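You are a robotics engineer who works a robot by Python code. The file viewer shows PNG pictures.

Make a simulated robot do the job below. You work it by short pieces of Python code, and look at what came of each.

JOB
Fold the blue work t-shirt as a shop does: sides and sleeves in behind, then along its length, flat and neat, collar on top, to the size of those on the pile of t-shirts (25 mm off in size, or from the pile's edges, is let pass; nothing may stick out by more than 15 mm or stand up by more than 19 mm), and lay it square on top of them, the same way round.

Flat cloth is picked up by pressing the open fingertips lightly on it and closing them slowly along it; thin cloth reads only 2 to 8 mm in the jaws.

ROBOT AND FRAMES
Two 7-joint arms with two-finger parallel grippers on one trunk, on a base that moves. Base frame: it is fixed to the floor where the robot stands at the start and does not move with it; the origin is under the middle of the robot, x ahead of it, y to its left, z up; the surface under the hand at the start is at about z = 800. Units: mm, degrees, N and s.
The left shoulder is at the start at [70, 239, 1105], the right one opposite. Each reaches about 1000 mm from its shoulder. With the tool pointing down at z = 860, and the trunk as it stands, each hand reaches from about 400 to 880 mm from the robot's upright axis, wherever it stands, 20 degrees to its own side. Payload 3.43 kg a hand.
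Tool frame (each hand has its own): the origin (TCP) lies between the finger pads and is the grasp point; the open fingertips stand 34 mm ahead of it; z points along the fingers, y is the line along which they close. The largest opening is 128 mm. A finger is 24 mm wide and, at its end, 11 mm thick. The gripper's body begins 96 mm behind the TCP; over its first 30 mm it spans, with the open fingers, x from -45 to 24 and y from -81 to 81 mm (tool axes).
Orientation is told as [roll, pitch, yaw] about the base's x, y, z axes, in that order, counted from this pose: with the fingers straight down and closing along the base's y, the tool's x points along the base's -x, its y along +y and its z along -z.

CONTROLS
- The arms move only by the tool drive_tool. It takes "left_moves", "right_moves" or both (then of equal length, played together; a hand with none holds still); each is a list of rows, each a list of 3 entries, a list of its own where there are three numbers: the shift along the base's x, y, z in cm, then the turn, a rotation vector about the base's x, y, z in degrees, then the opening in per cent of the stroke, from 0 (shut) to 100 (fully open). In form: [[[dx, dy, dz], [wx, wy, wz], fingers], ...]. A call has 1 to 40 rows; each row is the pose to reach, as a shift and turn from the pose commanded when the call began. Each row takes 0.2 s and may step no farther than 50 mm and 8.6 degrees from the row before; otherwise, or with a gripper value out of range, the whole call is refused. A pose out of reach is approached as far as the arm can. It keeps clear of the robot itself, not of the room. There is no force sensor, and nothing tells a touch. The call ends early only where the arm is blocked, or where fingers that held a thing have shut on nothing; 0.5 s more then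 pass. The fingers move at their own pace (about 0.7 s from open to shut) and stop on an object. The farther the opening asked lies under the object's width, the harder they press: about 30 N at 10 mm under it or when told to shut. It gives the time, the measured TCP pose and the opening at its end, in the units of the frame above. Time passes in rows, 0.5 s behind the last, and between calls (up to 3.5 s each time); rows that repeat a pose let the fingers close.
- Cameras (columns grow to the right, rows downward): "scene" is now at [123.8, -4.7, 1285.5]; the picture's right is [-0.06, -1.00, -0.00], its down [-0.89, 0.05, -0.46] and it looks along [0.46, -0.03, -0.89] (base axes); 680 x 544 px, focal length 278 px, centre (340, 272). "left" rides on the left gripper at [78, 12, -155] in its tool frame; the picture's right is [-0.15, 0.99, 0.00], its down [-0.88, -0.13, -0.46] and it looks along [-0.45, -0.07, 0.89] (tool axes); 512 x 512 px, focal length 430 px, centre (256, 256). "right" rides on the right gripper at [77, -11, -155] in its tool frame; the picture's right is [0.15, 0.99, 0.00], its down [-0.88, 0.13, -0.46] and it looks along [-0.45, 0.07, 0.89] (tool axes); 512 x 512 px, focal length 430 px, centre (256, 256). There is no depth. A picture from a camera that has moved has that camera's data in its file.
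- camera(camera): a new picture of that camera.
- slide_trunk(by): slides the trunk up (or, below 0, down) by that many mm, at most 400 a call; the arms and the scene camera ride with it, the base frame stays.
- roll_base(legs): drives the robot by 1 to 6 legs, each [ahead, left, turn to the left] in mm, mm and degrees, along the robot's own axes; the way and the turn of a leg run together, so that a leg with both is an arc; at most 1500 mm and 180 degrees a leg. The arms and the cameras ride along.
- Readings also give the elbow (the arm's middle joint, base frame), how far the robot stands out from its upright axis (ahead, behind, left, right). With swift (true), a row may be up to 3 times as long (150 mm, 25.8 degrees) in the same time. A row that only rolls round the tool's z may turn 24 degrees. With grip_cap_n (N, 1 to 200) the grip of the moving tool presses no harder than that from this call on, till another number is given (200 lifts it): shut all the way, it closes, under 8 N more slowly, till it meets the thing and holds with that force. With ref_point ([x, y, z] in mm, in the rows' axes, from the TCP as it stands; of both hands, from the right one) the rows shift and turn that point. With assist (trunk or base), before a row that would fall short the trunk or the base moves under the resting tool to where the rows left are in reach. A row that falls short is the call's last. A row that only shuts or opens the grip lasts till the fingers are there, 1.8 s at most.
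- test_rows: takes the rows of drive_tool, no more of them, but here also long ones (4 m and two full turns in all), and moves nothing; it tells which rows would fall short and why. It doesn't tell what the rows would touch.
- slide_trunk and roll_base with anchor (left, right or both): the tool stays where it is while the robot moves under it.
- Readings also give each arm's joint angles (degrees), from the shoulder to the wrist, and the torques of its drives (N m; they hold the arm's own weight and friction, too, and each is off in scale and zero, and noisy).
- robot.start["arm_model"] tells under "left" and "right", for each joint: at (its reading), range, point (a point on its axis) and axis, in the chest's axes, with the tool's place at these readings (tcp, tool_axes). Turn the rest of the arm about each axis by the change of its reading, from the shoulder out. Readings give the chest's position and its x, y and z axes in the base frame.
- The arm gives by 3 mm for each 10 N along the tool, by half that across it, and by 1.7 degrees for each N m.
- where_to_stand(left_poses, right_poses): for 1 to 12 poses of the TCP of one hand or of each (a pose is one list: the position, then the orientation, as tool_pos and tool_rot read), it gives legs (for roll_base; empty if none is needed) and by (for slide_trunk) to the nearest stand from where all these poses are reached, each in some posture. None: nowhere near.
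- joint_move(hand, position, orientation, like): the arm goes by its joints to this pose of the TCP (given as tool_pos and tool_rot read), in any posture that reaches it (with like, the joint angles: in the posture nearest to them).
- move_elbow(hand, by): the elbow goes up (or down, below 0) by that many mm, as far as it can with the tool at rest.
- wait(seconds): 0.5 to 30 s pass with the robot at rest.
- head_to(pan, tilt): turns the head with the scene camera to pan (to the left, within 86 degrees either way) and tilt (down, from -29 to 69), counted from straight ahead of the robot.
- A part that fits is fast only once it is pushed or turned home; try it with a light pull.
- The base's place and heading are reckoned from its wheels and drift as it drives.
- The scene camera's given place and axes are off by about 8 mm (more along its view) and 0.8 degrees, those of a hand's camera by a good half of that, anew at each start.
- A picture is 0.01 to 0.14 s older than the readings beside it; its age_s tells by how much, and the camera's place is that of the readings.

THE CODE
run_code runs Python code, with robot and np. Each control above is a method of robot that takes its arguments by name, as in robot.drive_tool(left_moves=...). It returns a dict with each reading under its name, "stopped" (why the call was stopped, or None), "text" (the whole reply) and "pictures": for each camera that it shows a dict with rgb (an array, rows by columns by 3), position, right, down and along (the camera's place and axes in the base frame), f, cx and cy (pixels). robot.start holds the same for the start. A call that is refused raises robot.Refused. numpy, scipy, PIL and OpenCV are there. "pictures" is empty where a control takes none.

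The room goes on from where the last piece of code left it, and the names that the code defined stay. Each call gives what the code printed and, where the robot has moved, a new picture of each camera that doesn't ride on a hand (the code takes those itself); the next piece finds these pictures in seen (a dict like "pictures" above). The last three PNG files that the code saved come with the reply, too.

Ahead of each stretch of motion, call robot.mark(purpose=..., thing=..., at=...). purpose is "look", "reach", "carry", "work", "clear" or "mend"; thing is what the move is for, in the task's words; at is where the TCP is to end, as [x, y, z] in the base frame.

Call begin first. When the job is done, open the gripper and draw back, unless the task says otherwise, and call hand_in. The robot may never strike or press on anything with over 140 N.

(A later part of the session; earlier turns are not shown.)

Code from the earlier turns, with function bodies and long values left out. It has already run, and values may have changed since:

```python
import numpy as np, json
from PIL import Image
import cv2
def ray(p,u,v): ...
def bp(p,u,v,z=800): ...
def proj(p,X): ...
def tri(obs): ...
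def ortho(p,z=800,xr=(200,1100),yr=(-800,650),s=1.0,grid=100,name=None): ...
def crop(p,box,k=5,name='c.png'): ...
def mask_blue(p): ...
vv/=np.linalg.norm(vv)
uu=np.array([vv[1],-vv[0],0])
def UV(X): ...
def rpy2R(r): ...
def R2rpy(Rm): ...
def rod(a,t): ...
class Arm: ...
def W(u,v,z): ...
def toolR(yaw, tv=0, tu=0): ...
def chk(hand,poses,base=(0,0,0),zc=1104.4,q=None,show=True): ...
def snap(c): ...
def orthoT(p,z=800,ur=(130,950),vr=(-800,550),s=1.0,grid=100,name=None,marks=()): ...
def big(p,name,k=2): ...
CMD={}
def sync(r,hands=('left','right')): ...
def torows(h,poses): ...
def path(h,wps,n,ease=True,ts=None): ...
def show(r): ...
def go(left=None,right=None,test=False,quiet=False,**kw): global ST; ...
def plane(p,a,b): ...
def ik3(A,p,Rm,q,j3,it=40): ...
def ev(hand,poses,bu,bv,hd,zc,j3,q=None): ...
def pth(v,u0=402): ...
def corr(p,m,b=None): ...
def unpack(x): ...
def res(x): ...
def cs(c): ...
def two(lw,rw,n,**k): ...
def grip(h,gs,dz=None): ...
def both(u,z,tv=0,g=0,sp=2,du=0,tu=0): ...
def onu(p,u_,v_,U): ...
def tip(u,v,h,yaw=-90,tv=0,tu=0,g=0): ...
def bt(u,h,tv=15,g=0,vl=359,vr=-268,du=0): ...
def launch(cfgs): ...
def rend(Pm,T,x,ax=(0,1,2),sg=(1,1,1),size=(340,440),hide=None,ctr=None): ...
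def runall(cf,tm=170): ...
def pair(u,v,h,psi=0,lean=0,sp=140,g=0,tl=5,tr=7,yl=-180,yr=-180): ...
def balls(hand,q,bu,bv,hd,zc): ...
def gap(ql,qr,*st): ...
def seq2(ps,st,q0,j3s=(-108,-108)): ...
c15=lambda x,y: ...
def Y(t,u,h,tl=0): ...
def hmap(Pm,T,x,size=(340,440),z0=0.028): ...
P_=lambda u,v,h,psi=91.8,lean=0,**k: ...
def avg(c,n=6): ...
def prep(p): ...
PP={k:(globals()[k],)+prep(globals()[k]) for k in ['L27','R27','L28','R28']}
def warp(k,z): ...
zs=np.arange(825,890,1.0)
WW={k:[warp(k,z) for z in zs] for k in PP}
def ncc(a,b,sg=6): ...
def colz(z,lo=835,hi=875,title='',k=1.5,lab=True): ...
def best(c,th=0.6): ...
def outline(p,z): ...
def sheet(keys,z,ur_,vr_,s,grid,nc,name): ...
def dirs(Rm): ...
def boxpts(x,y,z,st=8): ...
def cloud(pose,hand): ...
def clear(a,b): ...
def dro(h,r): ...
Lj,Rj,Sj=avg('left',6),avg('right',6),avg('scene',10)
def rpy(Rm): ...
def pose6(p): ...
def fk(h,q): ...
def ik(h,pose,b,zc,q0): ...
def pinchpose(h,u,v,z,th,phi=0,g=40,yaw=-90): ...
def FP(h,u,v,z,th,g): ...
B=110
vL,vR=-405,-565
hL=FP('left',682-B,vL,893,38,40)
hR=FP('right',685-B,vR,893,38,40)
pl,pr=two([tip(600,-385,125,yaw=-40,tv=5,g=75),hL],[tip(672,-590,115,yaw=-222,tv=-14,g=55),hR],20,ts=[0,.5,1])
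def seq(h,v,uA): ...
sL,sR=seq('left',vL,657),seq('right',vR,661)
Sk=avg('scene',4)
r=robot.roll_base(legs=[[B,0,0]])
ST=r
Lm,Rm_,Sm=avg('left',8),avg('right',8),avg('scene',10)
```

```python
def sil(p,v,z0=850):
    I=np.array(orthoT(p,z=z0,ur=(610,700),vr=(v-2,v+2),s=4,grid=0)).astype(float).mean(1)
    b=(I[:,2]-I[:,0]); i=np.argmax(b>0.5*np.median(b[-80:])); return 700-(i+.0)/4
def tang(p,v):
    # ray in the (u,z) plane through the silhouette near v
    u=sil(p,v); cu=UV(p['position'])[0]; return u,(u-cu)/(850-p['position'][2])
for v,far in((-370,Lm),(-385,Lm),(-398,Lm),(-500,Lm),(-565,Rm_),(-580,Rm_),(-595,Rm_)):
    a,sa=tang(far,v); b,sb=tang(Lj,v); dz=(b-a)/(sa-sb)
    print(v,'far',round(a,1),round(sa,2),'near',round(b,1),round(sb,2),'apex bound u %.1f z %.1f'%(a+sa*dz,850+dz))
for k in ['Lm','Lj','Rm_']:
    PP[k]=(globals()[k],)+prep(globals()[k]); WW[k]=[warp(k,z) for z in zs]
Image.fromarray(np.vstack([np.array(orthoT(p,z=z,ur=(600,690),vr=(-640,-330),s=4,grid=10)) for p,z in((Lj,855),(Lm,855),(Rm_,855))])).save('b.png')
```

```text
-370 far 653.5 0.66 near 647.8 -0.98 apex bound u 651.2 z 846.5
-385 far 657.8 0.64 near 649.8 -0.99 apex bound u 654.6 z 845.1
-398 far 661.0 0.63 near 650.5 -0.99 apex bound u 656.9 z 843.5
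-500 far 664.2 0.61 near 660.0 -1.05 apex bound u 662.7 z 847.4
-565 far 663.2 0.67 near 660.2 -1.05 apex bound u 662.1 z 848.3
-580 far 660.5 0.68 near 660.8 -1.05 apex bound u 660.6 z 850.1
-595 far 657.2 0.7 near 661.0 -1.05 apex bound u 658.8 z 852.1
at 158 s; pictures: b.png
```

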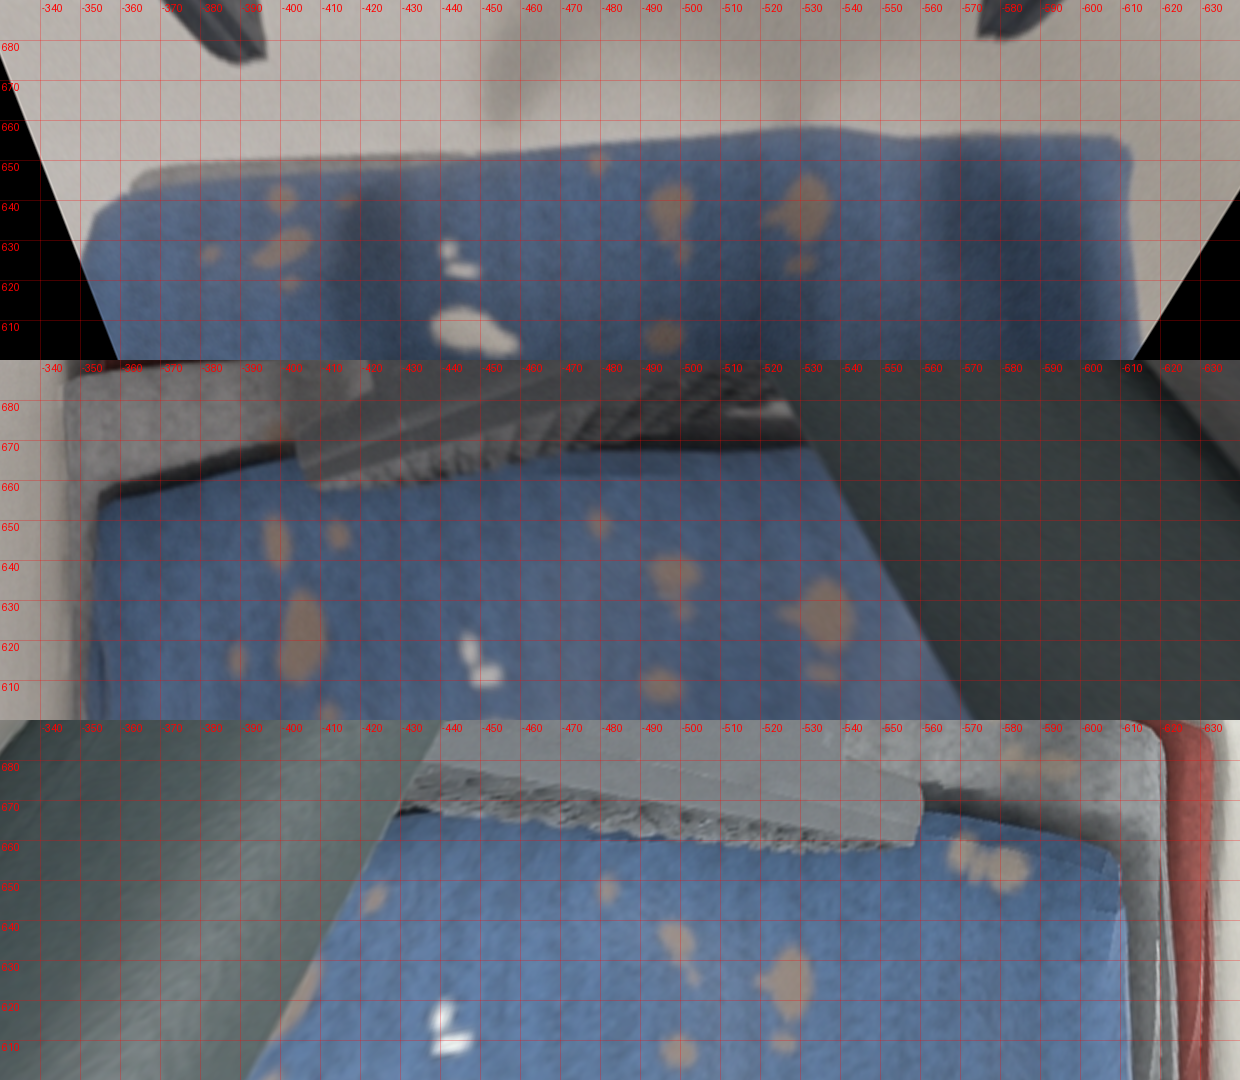

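```python
CMD['left'][2]=40; CMD['right'][2]=40
def Fm(h,r):
    Rm=rpy2R(r[h+'_tool_rot']); y=Rm[:,1]*np.sign(Rm[:,1]@uu); X=np.array(r[h+'_tool_pos'])+34*Rm[:,2]+r[h+'_grip_width']/2*y
    return np.r_[UV(X),X[2]].round(1)
vL,vR=-403,-567
pl,pr=two([FP('left',666,vL,862,42,40),FP('left',660,vL,840,45,40)],[FP('right',670,vR,862,42,40),FP('right',665.5,vR,840,45,40)],8)
t=go(pl,pr,test=True)
if 'every row' in t['text']:
    r=go(pl,pr); print(Fm('left',r),Fm('right',r),dro('left',r),dro('right',r))
    Ln,Rn=avg('left',6),avg('right',6)
    Image.fromarray(np.hstack([Ln['rgb'],Rn['rgb']])).resize((1792,896),Image.LANCZOS).save('a.png')
```

```text
every row is in reach
t 160.7 stopped None stands out [840.0, 300.0, 360.0, 350.0] chest z 1170.4
left uvz [ 671.2 -403.3  881.4] meas-cmd [1.3 0.2 3.2] rot [-45.0, 1.0, -99.5] grip 39.1 elbow [ 562. -217. 1130.] 
   q [85.5, 8.6, -103.9, 49.6, 125.1, -110.6, -46.6] tq [27.94, -0.99, 0.93, -0.32, 0.17, 0.03, 0.16]
right uvz [ 676.8 -567.4  880.4] meas-cmd [1.4 0.1 2.2] rot [45.0, -1.0, 80.5] grip 40.7 elbow [ 569. -756. 1127.] 
   q [85.1, 8.0, -103.3, 48.0, -54.9, 110.7, 131.1] tq [39.87, -0.85, 7.17, -0.55, 0.2, -0.17, -0.13]
[ 660.9 -402.8  843.5] [ 667.2 -567.   842. ] [-0.06  0.01  0.03] [-0.06  0.01  0.03]
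left noise 5.3354154
right noise 4.5583744
at 161 s; pictures: scene, a.png
```

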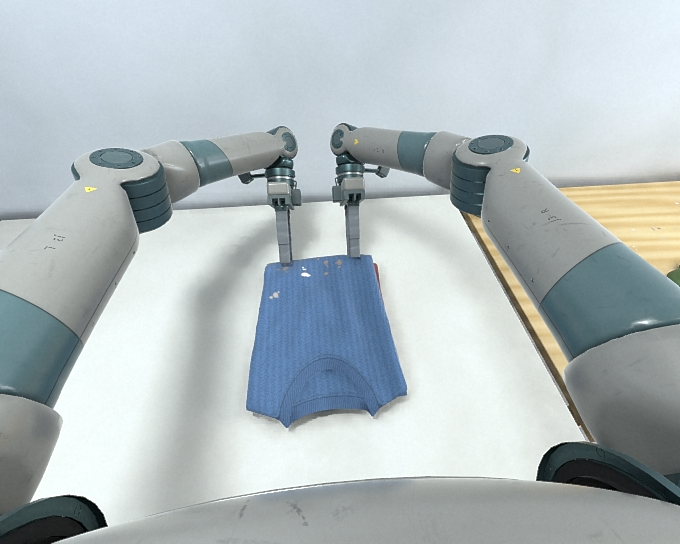

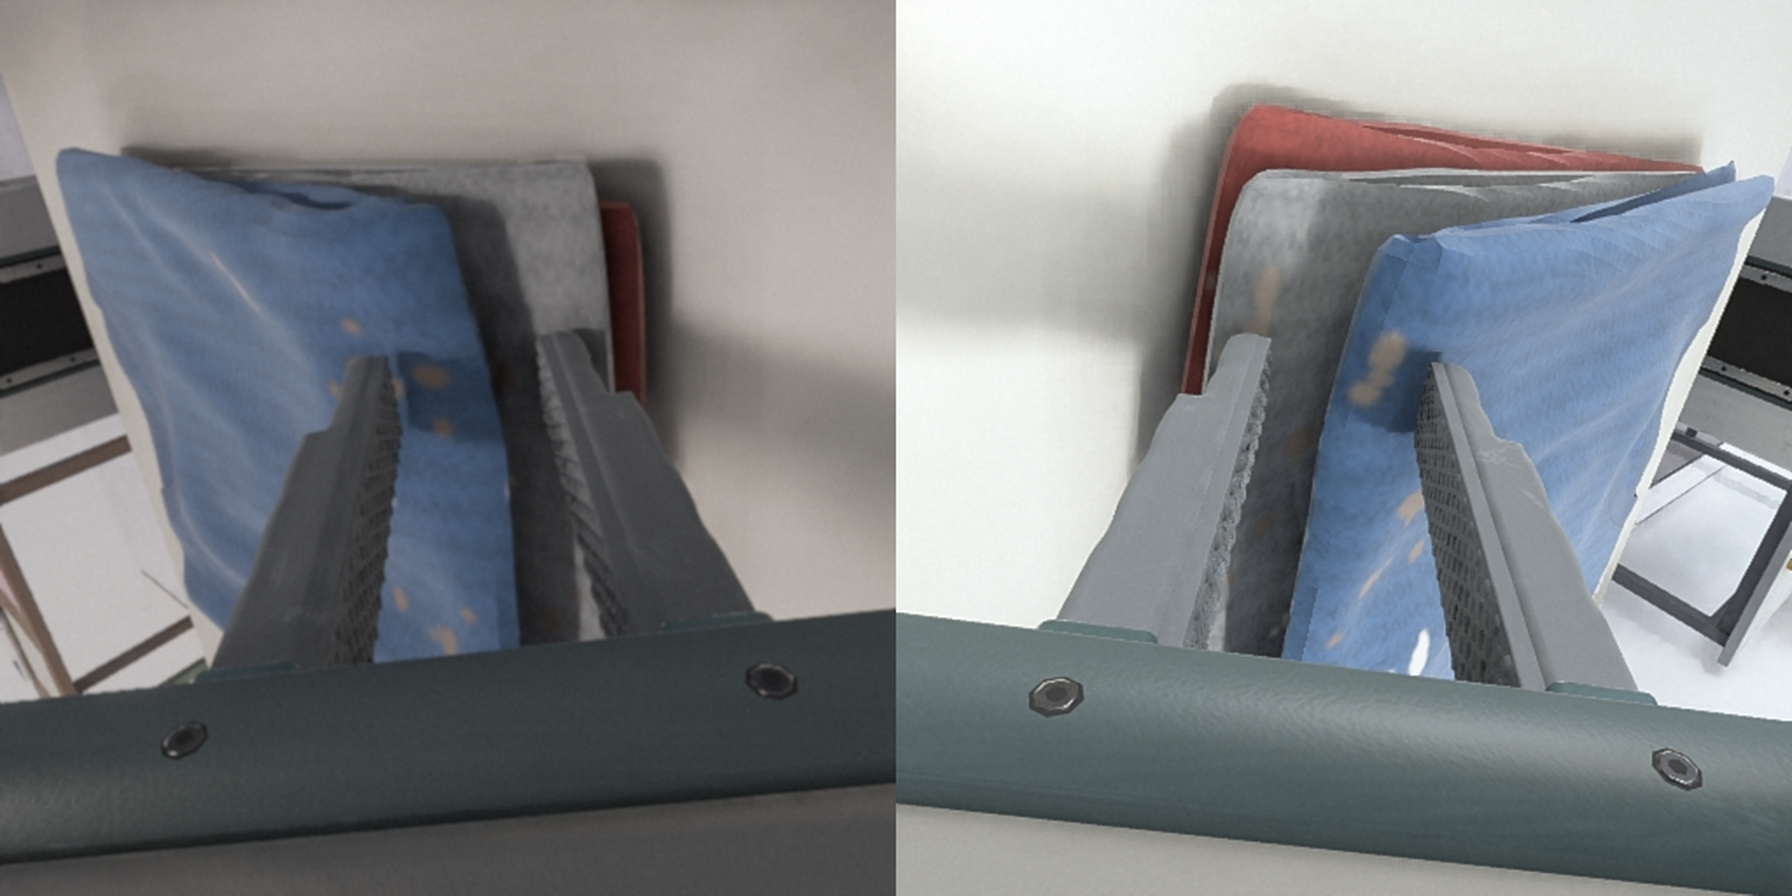

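```python
Sn=avg('scene',8)
Image.fromarray(np.vstack([np.array(orthoT(p,z=z,ur=(610,690),vr=(-650,-320),s=4,grid=10)) for p,z in((Ln,826),(Rn,826),(Ln,845),(Rn,845))])).save('b.png')
for v,far,old in((-370,Ln,Lm),(-385,Ln,Lm),(-398,Ln,Lm),(-410,Ln,Lm),(-560,Rn,Rm_),(-570,Rn,Rm_),(-580,Rn,Rm_),(-595,Rn,Rm_)):
    a,sa=tang(far,v); b,sb=tang(old,v); print(v,round(a,1),round(sa,2),round(b,1),round(sb,2))
def shift(p,q,box,z=850):
    A,Bq=[np.array(orthoT(x,z=z,ur=box[0],vr=box[1],s=2,grid=0)).astype(np.float32).mean(2) for x in(p,q)]
    w=cv2.createHanningWindow(A.shape[::-1],cv2.CV_32F)
    Mw=np.eye(2,3,dtype=np.float32); _,Mw=cv2.findTransformECC(cv2.GaussianBlur(A,(0,0),2),cv2.GaussianBlur(Bq,(0,0),2),Mw,cv2.MOTION_TRANSLATION,(3,200,1e-6))
    return np.round([-Mw[1,2]/2,-Mw[0,2]/2],1)
for nm,box in(('Ltip',((275,330),(-450,-385))),('Rtip',((280,335),(-600,-535))),('stain',((530,585),(-410,-355)))): print(nm,shift(Sm,Sn,box))
```

```text
scene noise 1.1699606
-370 645.0 1.04 653.5 0.66
-385 648.8 1.01 657.8 0.64
-398 652.0 0.99 661.0 0.63
-410 656.0 0.96 700.0 0.43
-560 655.2 1.11 663.2 0.67
-570 653.5 1.12 662.5 0.67
-580 650.2 1.15 660.5 0.68
-595 647.5 1.17 657.2 0.7
Ltip [-2.5  0.2]
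Rtip [-2.6  0. ]
stain [-3.3  0.3]
at 161 s; pictures: b.png
```

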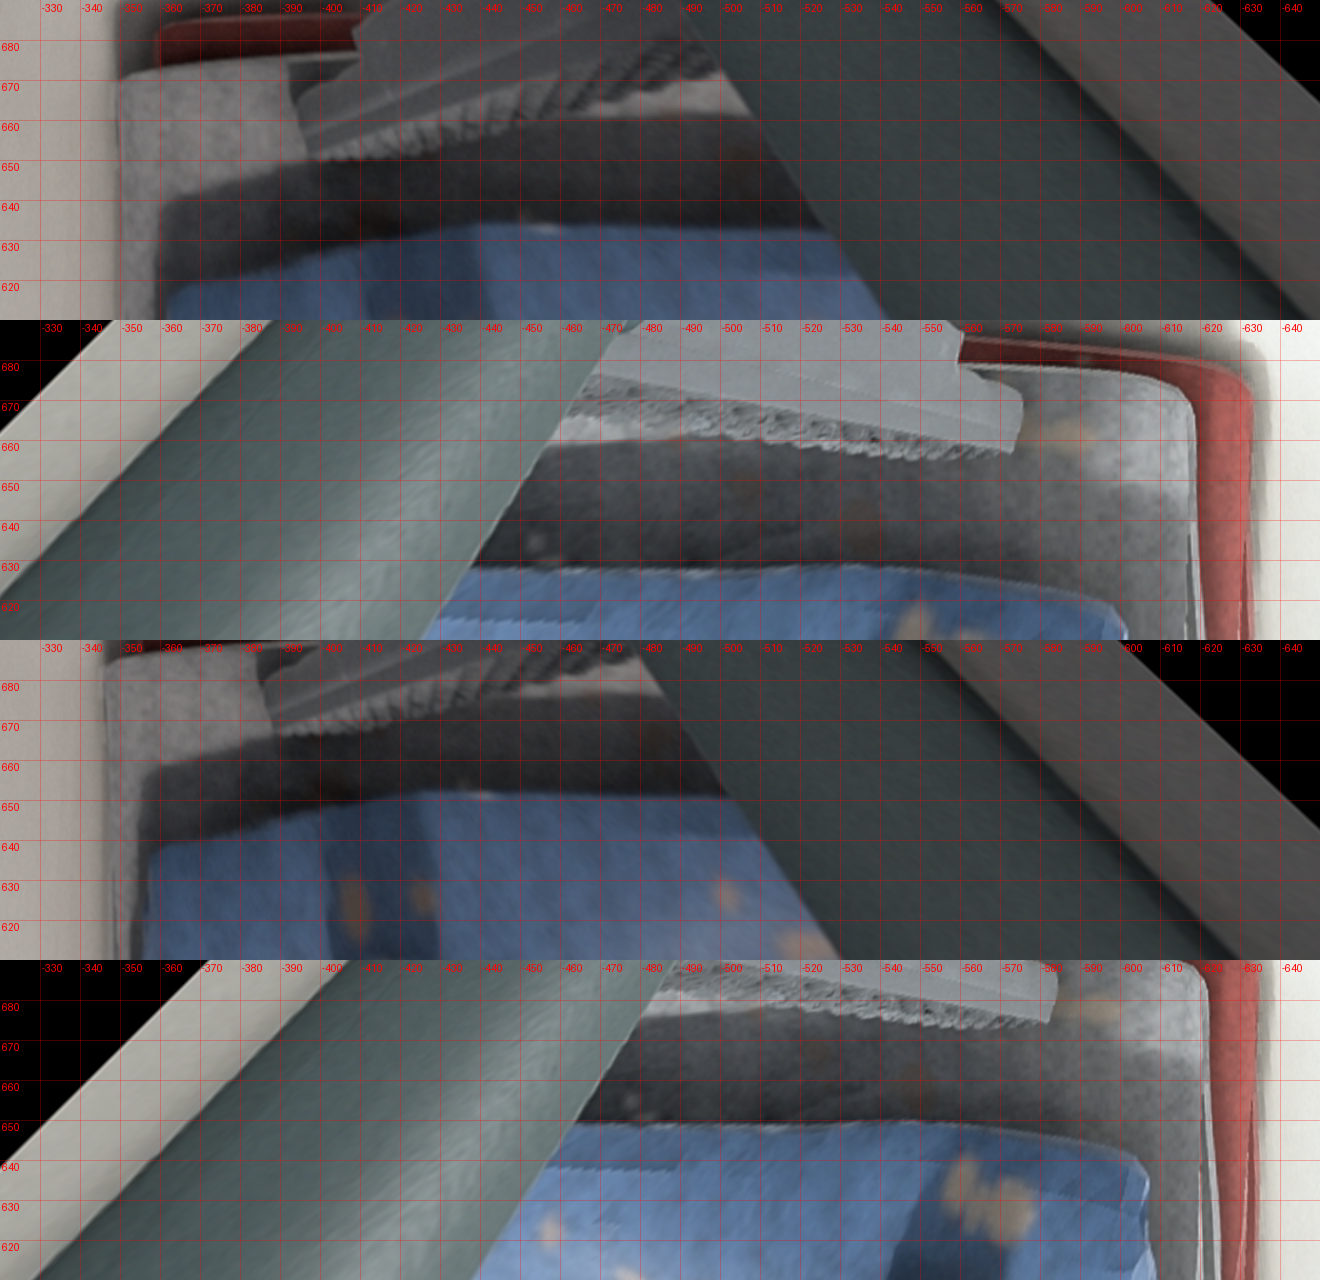

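```python
Lo,Ro,So=avg('left',6),avg('right',6),avg('scene',8)
for k in ['Lm','Rm_','Ln','Rn','Lo','Ro','Sm','Sn','So']:
    p=globals()[k]; print(k,UV(p['position']).round(1),round(p['position'][2],1),np.round([p['along']@uu,p['along']@vv,p['along'][2]],4),p.get('age_s'))
Image.fromarray(np.vstack([np.hstack([Ln['rgb'],Rn['rgb']]),np.hstack([Lo['rgb'],Ro['rgb']])])).resize((1536,1536),Image.LANCZOS).save('a.png')
Image.fromarray(np.hstack([np.array(orthoT(p,z=850,ur=(270,710),vr=(-660,-320),s=1.8,grid=50)) for p in (Sm,Sn,So)])).save('c.png')
print(ST['chest axes'],ST['chest position'])
```

```text
left noise 5.5002503
right noise 4.465736
scene noise 1.1699474
Lm [ 787.9 -323.4] 1052.6 [-0.5909 -0.457  -0.6648] 0.024
Rm_ [ 793.8 -639.7] 1044.8 [-0.6098  0.4452 -0.6557] 0.021
Ln [ 787.2 -323.3] 986.8 [-0.6672 -0.4554 -0.5895] 0.044
Rn [ 795.4 -644.6] 976.5 [-0.6864  0.4452 -0.575 ] 0.042
Lo [ 787.1 -323.5] 986.1 [-0.6678 -0.4548 -0.5893] 0.045
Ro [ 795.4 -644.6] 976.5 [-0.6864  0.4452 -0.575 ] 0.042
Sm [ 202.7 -499.2] 1370.7 [ 0.6147 -0.047  -0.7873] 0.015
Sn [ 202.5 -499.2] 1370.6 [ 0.6148 -0.0469 -0.7873] 0.036
So [ 202.5 -499.2] 1370.6 [ 0.6148 -0.0469 -0.7873] 0.036
[[0.9853, -0.1709, -0.0044], [0.1709, 0.9853, 0.0], [0.0043, -0.0007, 1.0]] [-18.1, -500.7, 1170.4]
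at 161 s; pictures: a.png, c.png
```

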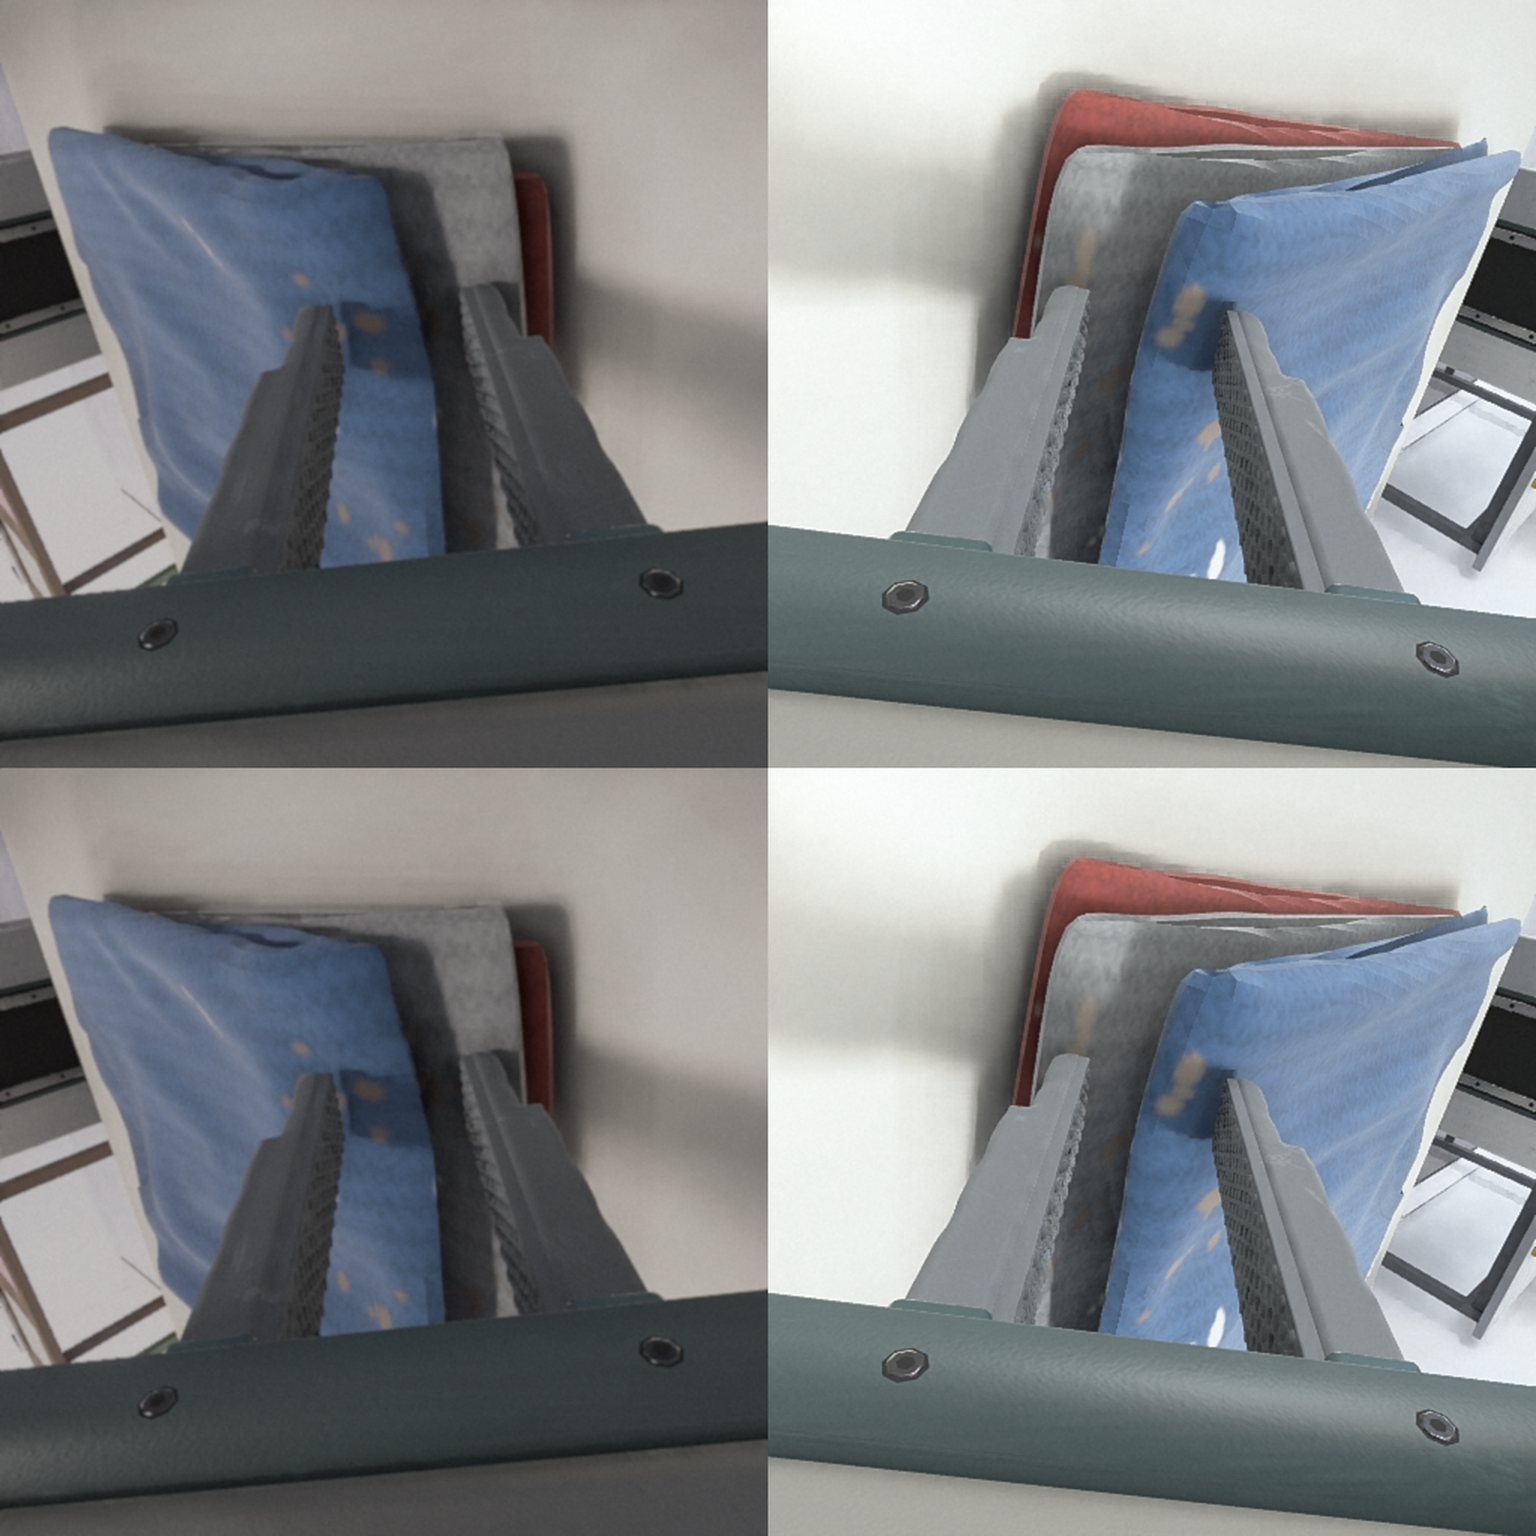

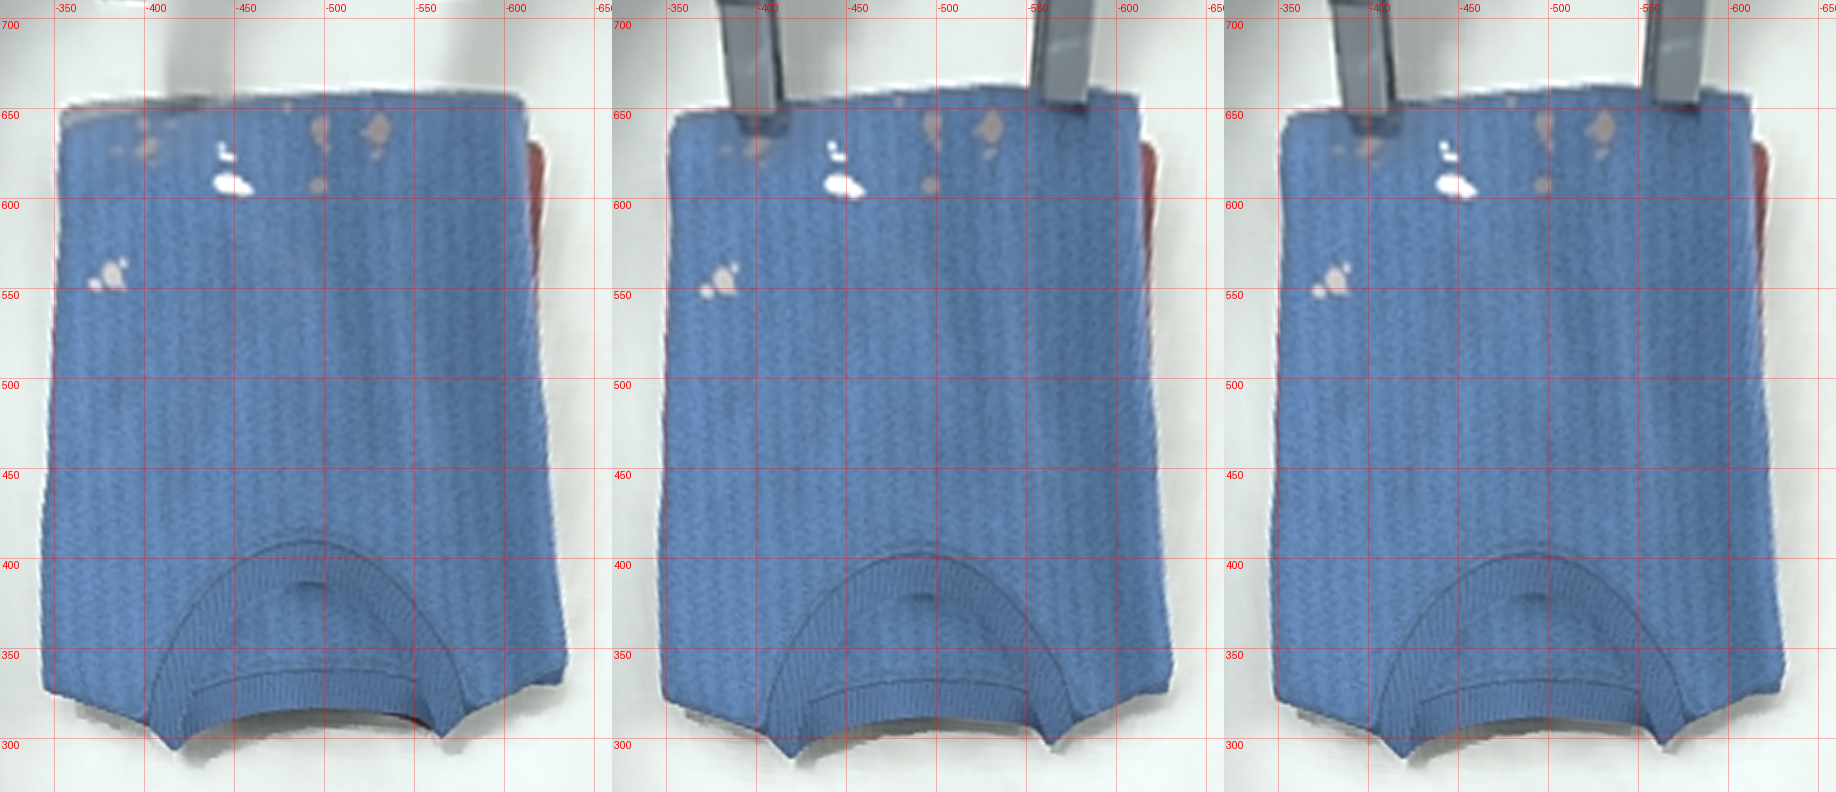

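```python
pl,pr=two([FP('left',660,vL,845.5,45,40)],[FP('right',666,vR,844.5,45,40)],3)
r=go(pl,pr); print(Fm('left',r),Fm('right',r),dro('left',r),dro('right',r))
Lp,Rp,Sp=avg('left',6),avg('right',6),avg('scene',8)
Image.fromarray(np.vstack([np.hstack([Lo['rgb'],Ro['rgb']]),np.hstack([Lp['rgb'],Rp['rgb']])])).resize((1536,1536),Image.LANCZOS).save('a.png')
Image.fromarray(np.hstack([np.array(orthoT(p,z=850,ur=(270,710),vr=(-660,-320),s=1.8,grid=50)) for p in (Sm,So,Sp)])).save('c.png')
```

```text
t 162.5 stopped None stands out [840.0, 300.0, 360.0, 350.0] chest z 1170.3
left uvz [ 670.2 -403.4  883.6] meas-cmd [ 0.3  0.1 -0.1] rot [-45.1, 1.2, -99.5] grip 39.8 elbow [ 562. -215. 1131.] 
   q [85.7, 8.9, -103.7, 50.5, 125.2, -110.6, -45.9] tq [33.01, -0.42, 3.03, -1.26, 0.74, -1.06, 0.1]
right uvz [ 676.6 -567.2  882.5] meas-cmd [ 0.7  0.3 -0.2] rot [45.0, -1.2, 80.4] grip 41.4 elbow [ 569. -758. 1128.] 
   q [85.3, 8.3, -103.1, 48.7, -54.7, 110.6, 131.5] tq [46.1, -0.33, 8.82, -1.46, 0.38, 0.5, -0.17]
[ 660.1 -402.8  845.5] [ 667.2 -566.5  843.8] [0.14 0.11 0.03] [ 0.14  0.01 -0.07]
left noise 5.177385
right noise 7.1565957
scene noise 1.1709404
at 164 s; pictures: scene, a.png, c.png
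```

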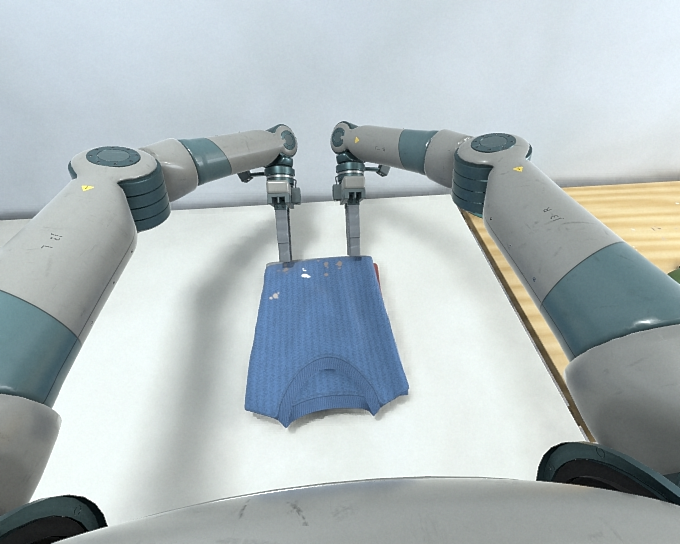

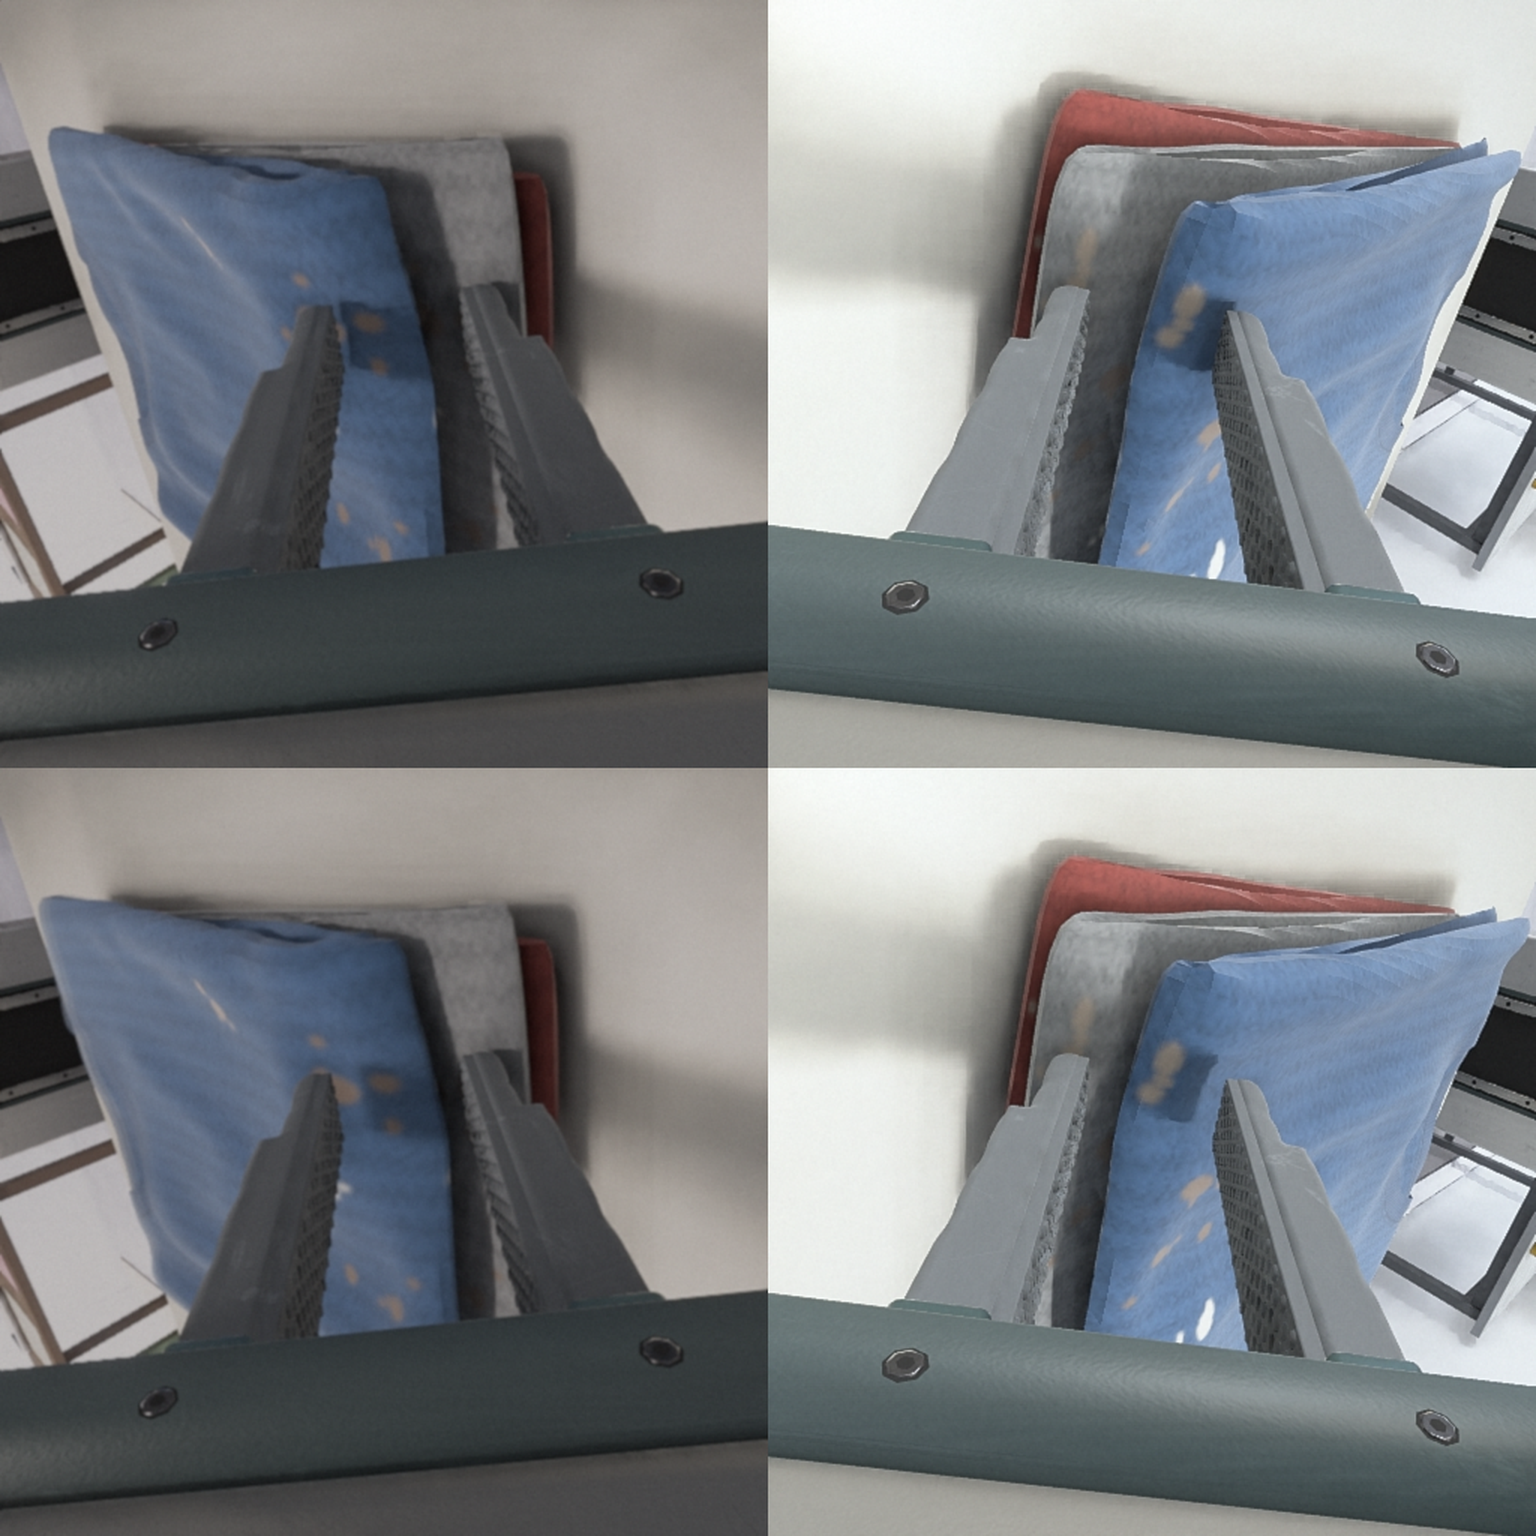

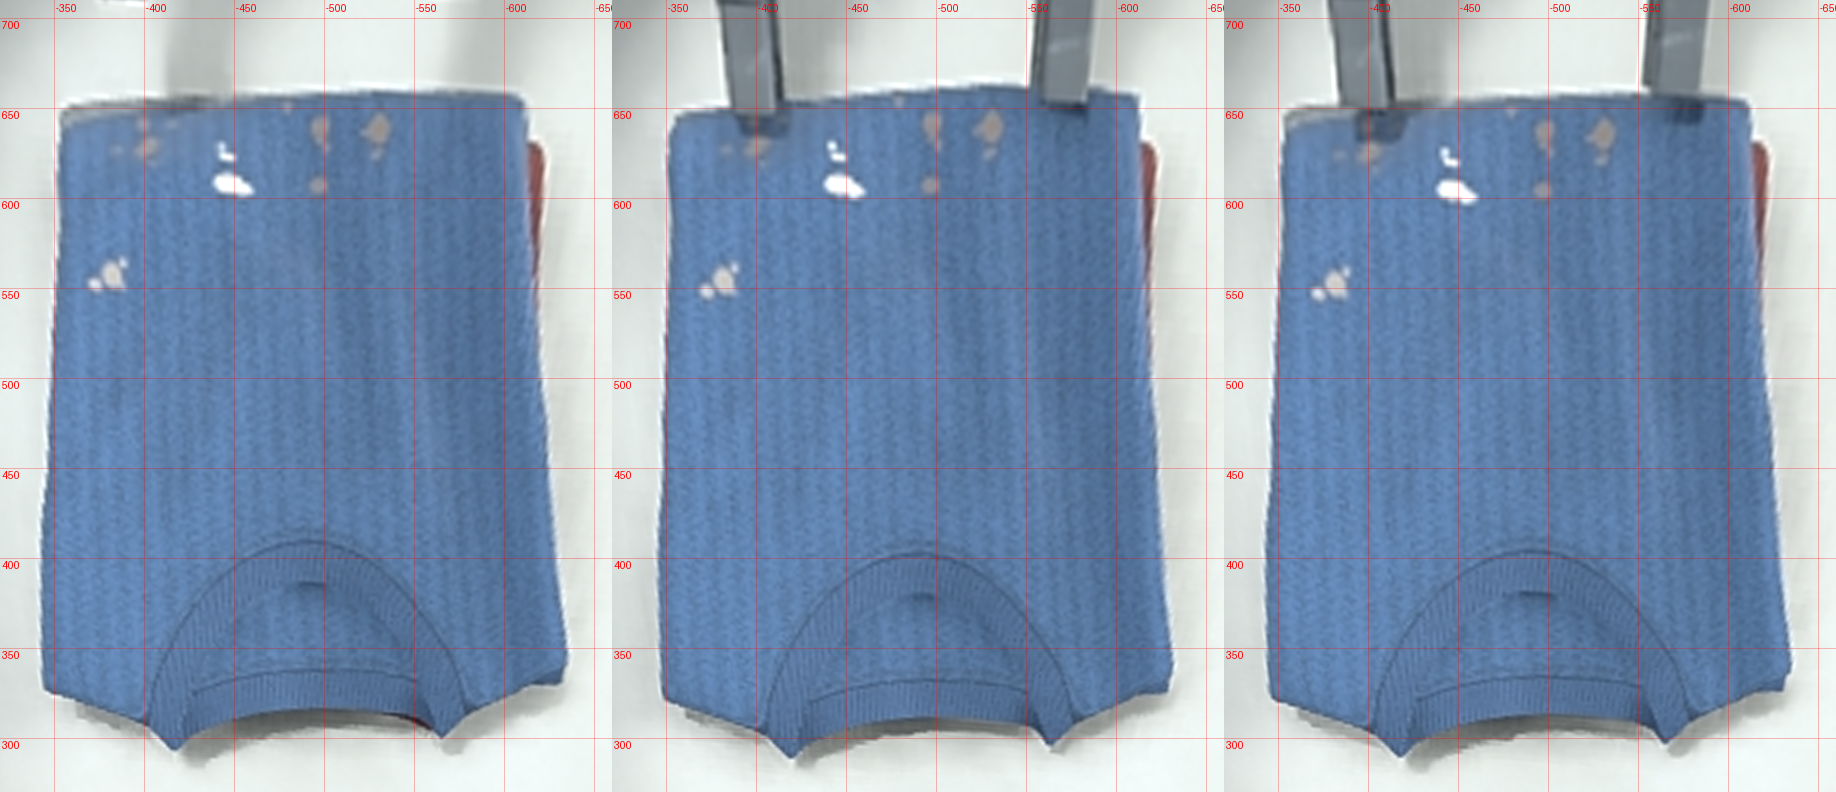

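```python
for v,far in((-385,Lp),(-395,Lp),(-405,Lp),(-415,Lp),(-425,Lp),(-545,Rp),(-555,Rp),(-565,Rp),(-575,Rp),(-585,Rp)):
    a,sa=tang(far,v); b,sb=tang(Lj,v); b-=3; dz=(b-a)/(sa-sb)
    c,sc=tang(Lm if far is Lp else Rm_,v); c-=3; dz2=(c-a)/(sa-sc)
    print(v,'far',round(a,1),round(sa,2),'near',round(b,1),'apex u %.1f z %.1f'%(a+sa*dz,850+dz),'| two far views u %.1f z %.1f'%(a+sa*dz2,850+dz2))
Image.fromarray(np.vstack([np.array(orthoT(p,z=z,ur=(610,690),vr=(-650,-320),s=4,grid=10)) for p,z in((Lp,824),(Rp,824),(Lp,845),(Rp,845))])).save('b.png')
```

```text
-385 far 652.8 0.96 near 646.8 apex u 649.8 z 846.9 | two far views u 658.8 z 856.4
-395 far 654.8 0.94 near 646.8 apex u 650.9 z 845.9 | two far views u 662.3 z 858.0
-405 far 657.8 0.92 near 648.0 apex u 653.1 z 844.9 | two far views u 732.0 z 930.7
-415 far 659.2 0.91 near 648.8 apex u 654.3 z 844.5 | two far views u 630.1 z 818.0
-425 far 660.0 0.9 near 649.2 apex u 654.9 z 844.4 | two far views u 627.7 z 814.2
-545 far 659.2 1.05 near 659.0 apex u 659.1 z 849.9 | two far views u 632.1 z 824.1
-555 far 660.0 1.04 near 657.2 apex u 658.6 z 848.7 | two far views u 634.6 z 825.6
-565 far 659.5 1.04 near 657.2 apex u 658.4 z 848.9 | two far views u 661.6 z 852.0
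-575 far 657.8 1.06 near 657.5 apex u 657.6 z 849.9 | two far views u 659.8 z 852.0
-585 far 655.0 1.08 near 657.5 apex u 656.3 z 851.2 | two far views u 659.2 z 853.8
at 164 s; pictures: b.png
```

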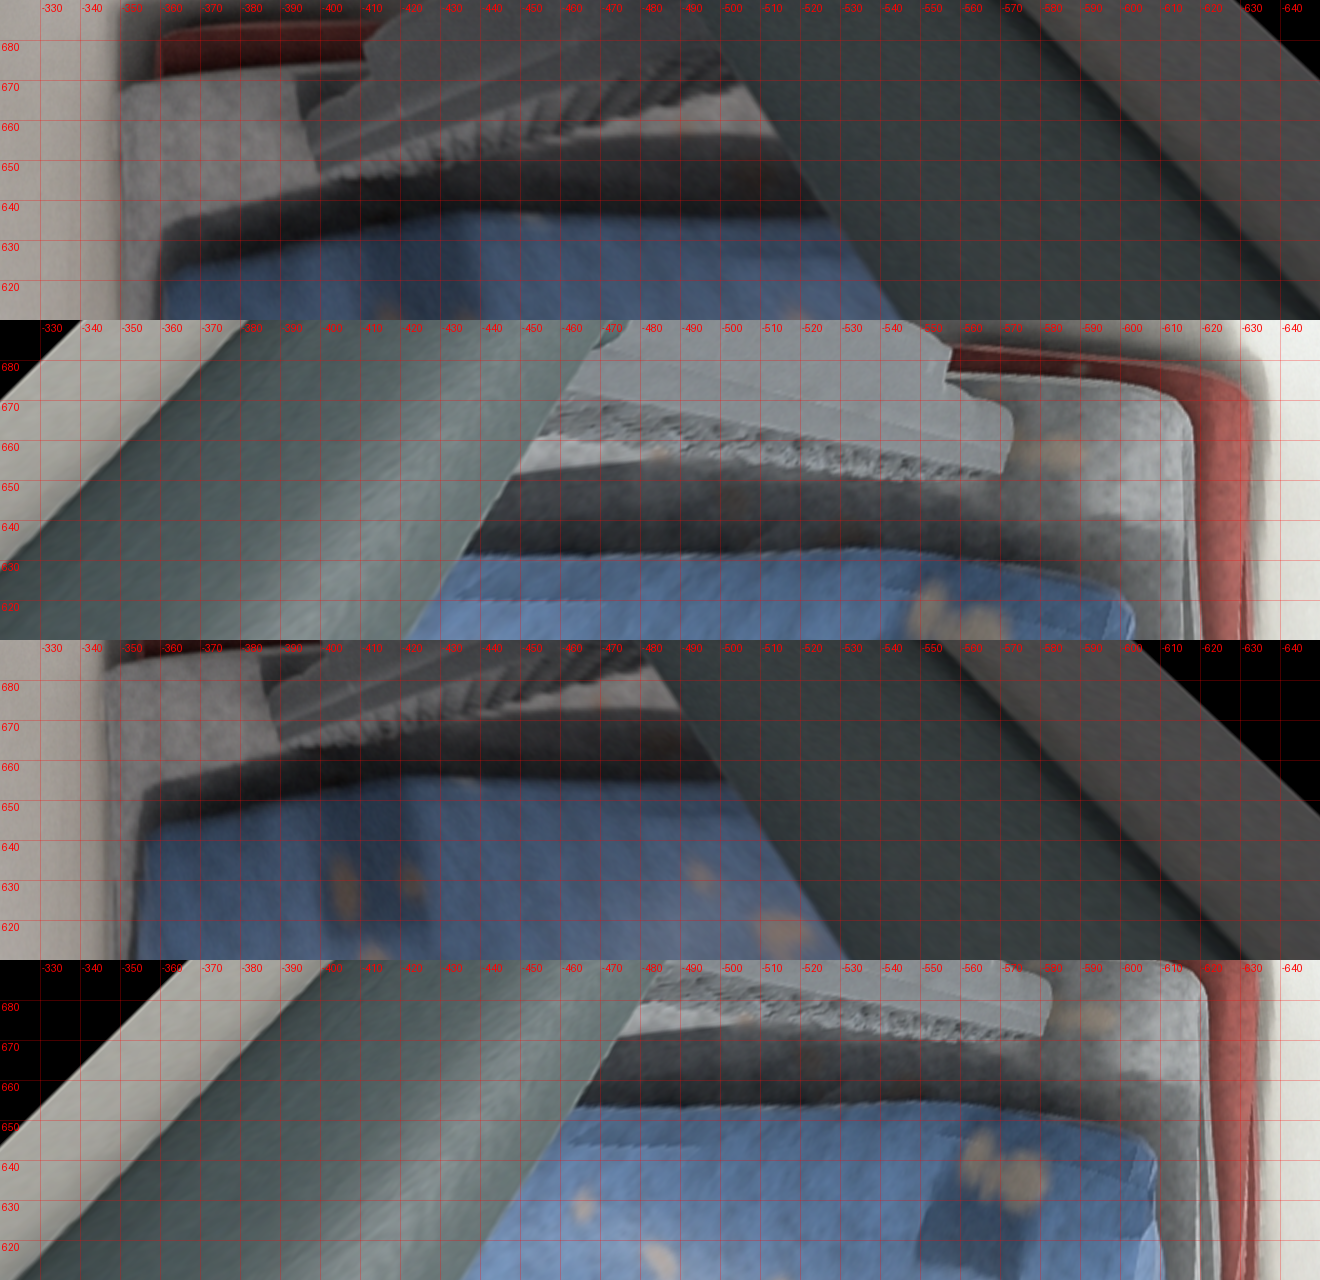

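```python
pr=path('right',[FP('right',651,vR,845.2,45,46)],5); sv=list(CMD['right']); CMD['right']=list(pr[-1])
pr2=path('right',[FP('right',651,vR,838.5,45,46)],3); CMD['right']=sv
r=go(None,pr+pr2); print(Fm('left',r),Fm('right',r))
Lq,Rq,Sq=avg('left',6),avg('right',6),avg('scene',8)
for v,far in((-395,Lq),(-405,Lq),(-415,Lq),(-585,Rq)): print(v,np.round(tang(far,v),2),np.round(tang(Lp if far is Lq else Rp,v),2))
Image.fromarray(np.hstack([Lq['rgb'],Rq['rgb']])).resize((1792,896),Image.LANCZOS).save('a.png')
```

```text
t 166.5 stopped None stands out [840.0, 300.0, 360.0, 370.0] chest z 1169.5
left uvz [ 669.6 -403.5  883.5] meas-cmd [-0.3  0.  -0.2] rot [-45.1, 1.2, -99.6] grip 40.0 elbow [ 562. -216. 1133.] 
   q [86.1, 8.6, -104.8, 50.2, 126.1, -110.3, -46.4] tq [34.89, -0.23, 2.29, -1.27, 0.83, -1.04, 0.09]
right uvz [ 658.6 -568.2  883.1] meas-cmd [-0.2 -0.6  4.3] rot [44.9, -0.8, 80.5] grip 45.1 elbow [ 568. -777. 1136.] 
   q [86.6, 10.7, -104.9, 55.7, -52.5, 107.4, 134.7] tq [36.57, -0.59, 6.27, -1.6, -0.49, -0.98, -0.21]
[ 659.6 -402.9  845.3] [ 650.5 -567.8  843.1]
left noise 4.7529783
right noise 7.293775
scene noise 1.1711875
-395 [643.     1.02] [654.75   0.94]
-405 [7.0e+02 6.2e-01] [657.75   0.92]
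-415 [646.5   1. ] [659.25   0.91]
-585 [636.25   1.08] [655.     1.08]
at 167 s; pictures: scene, a.png
```

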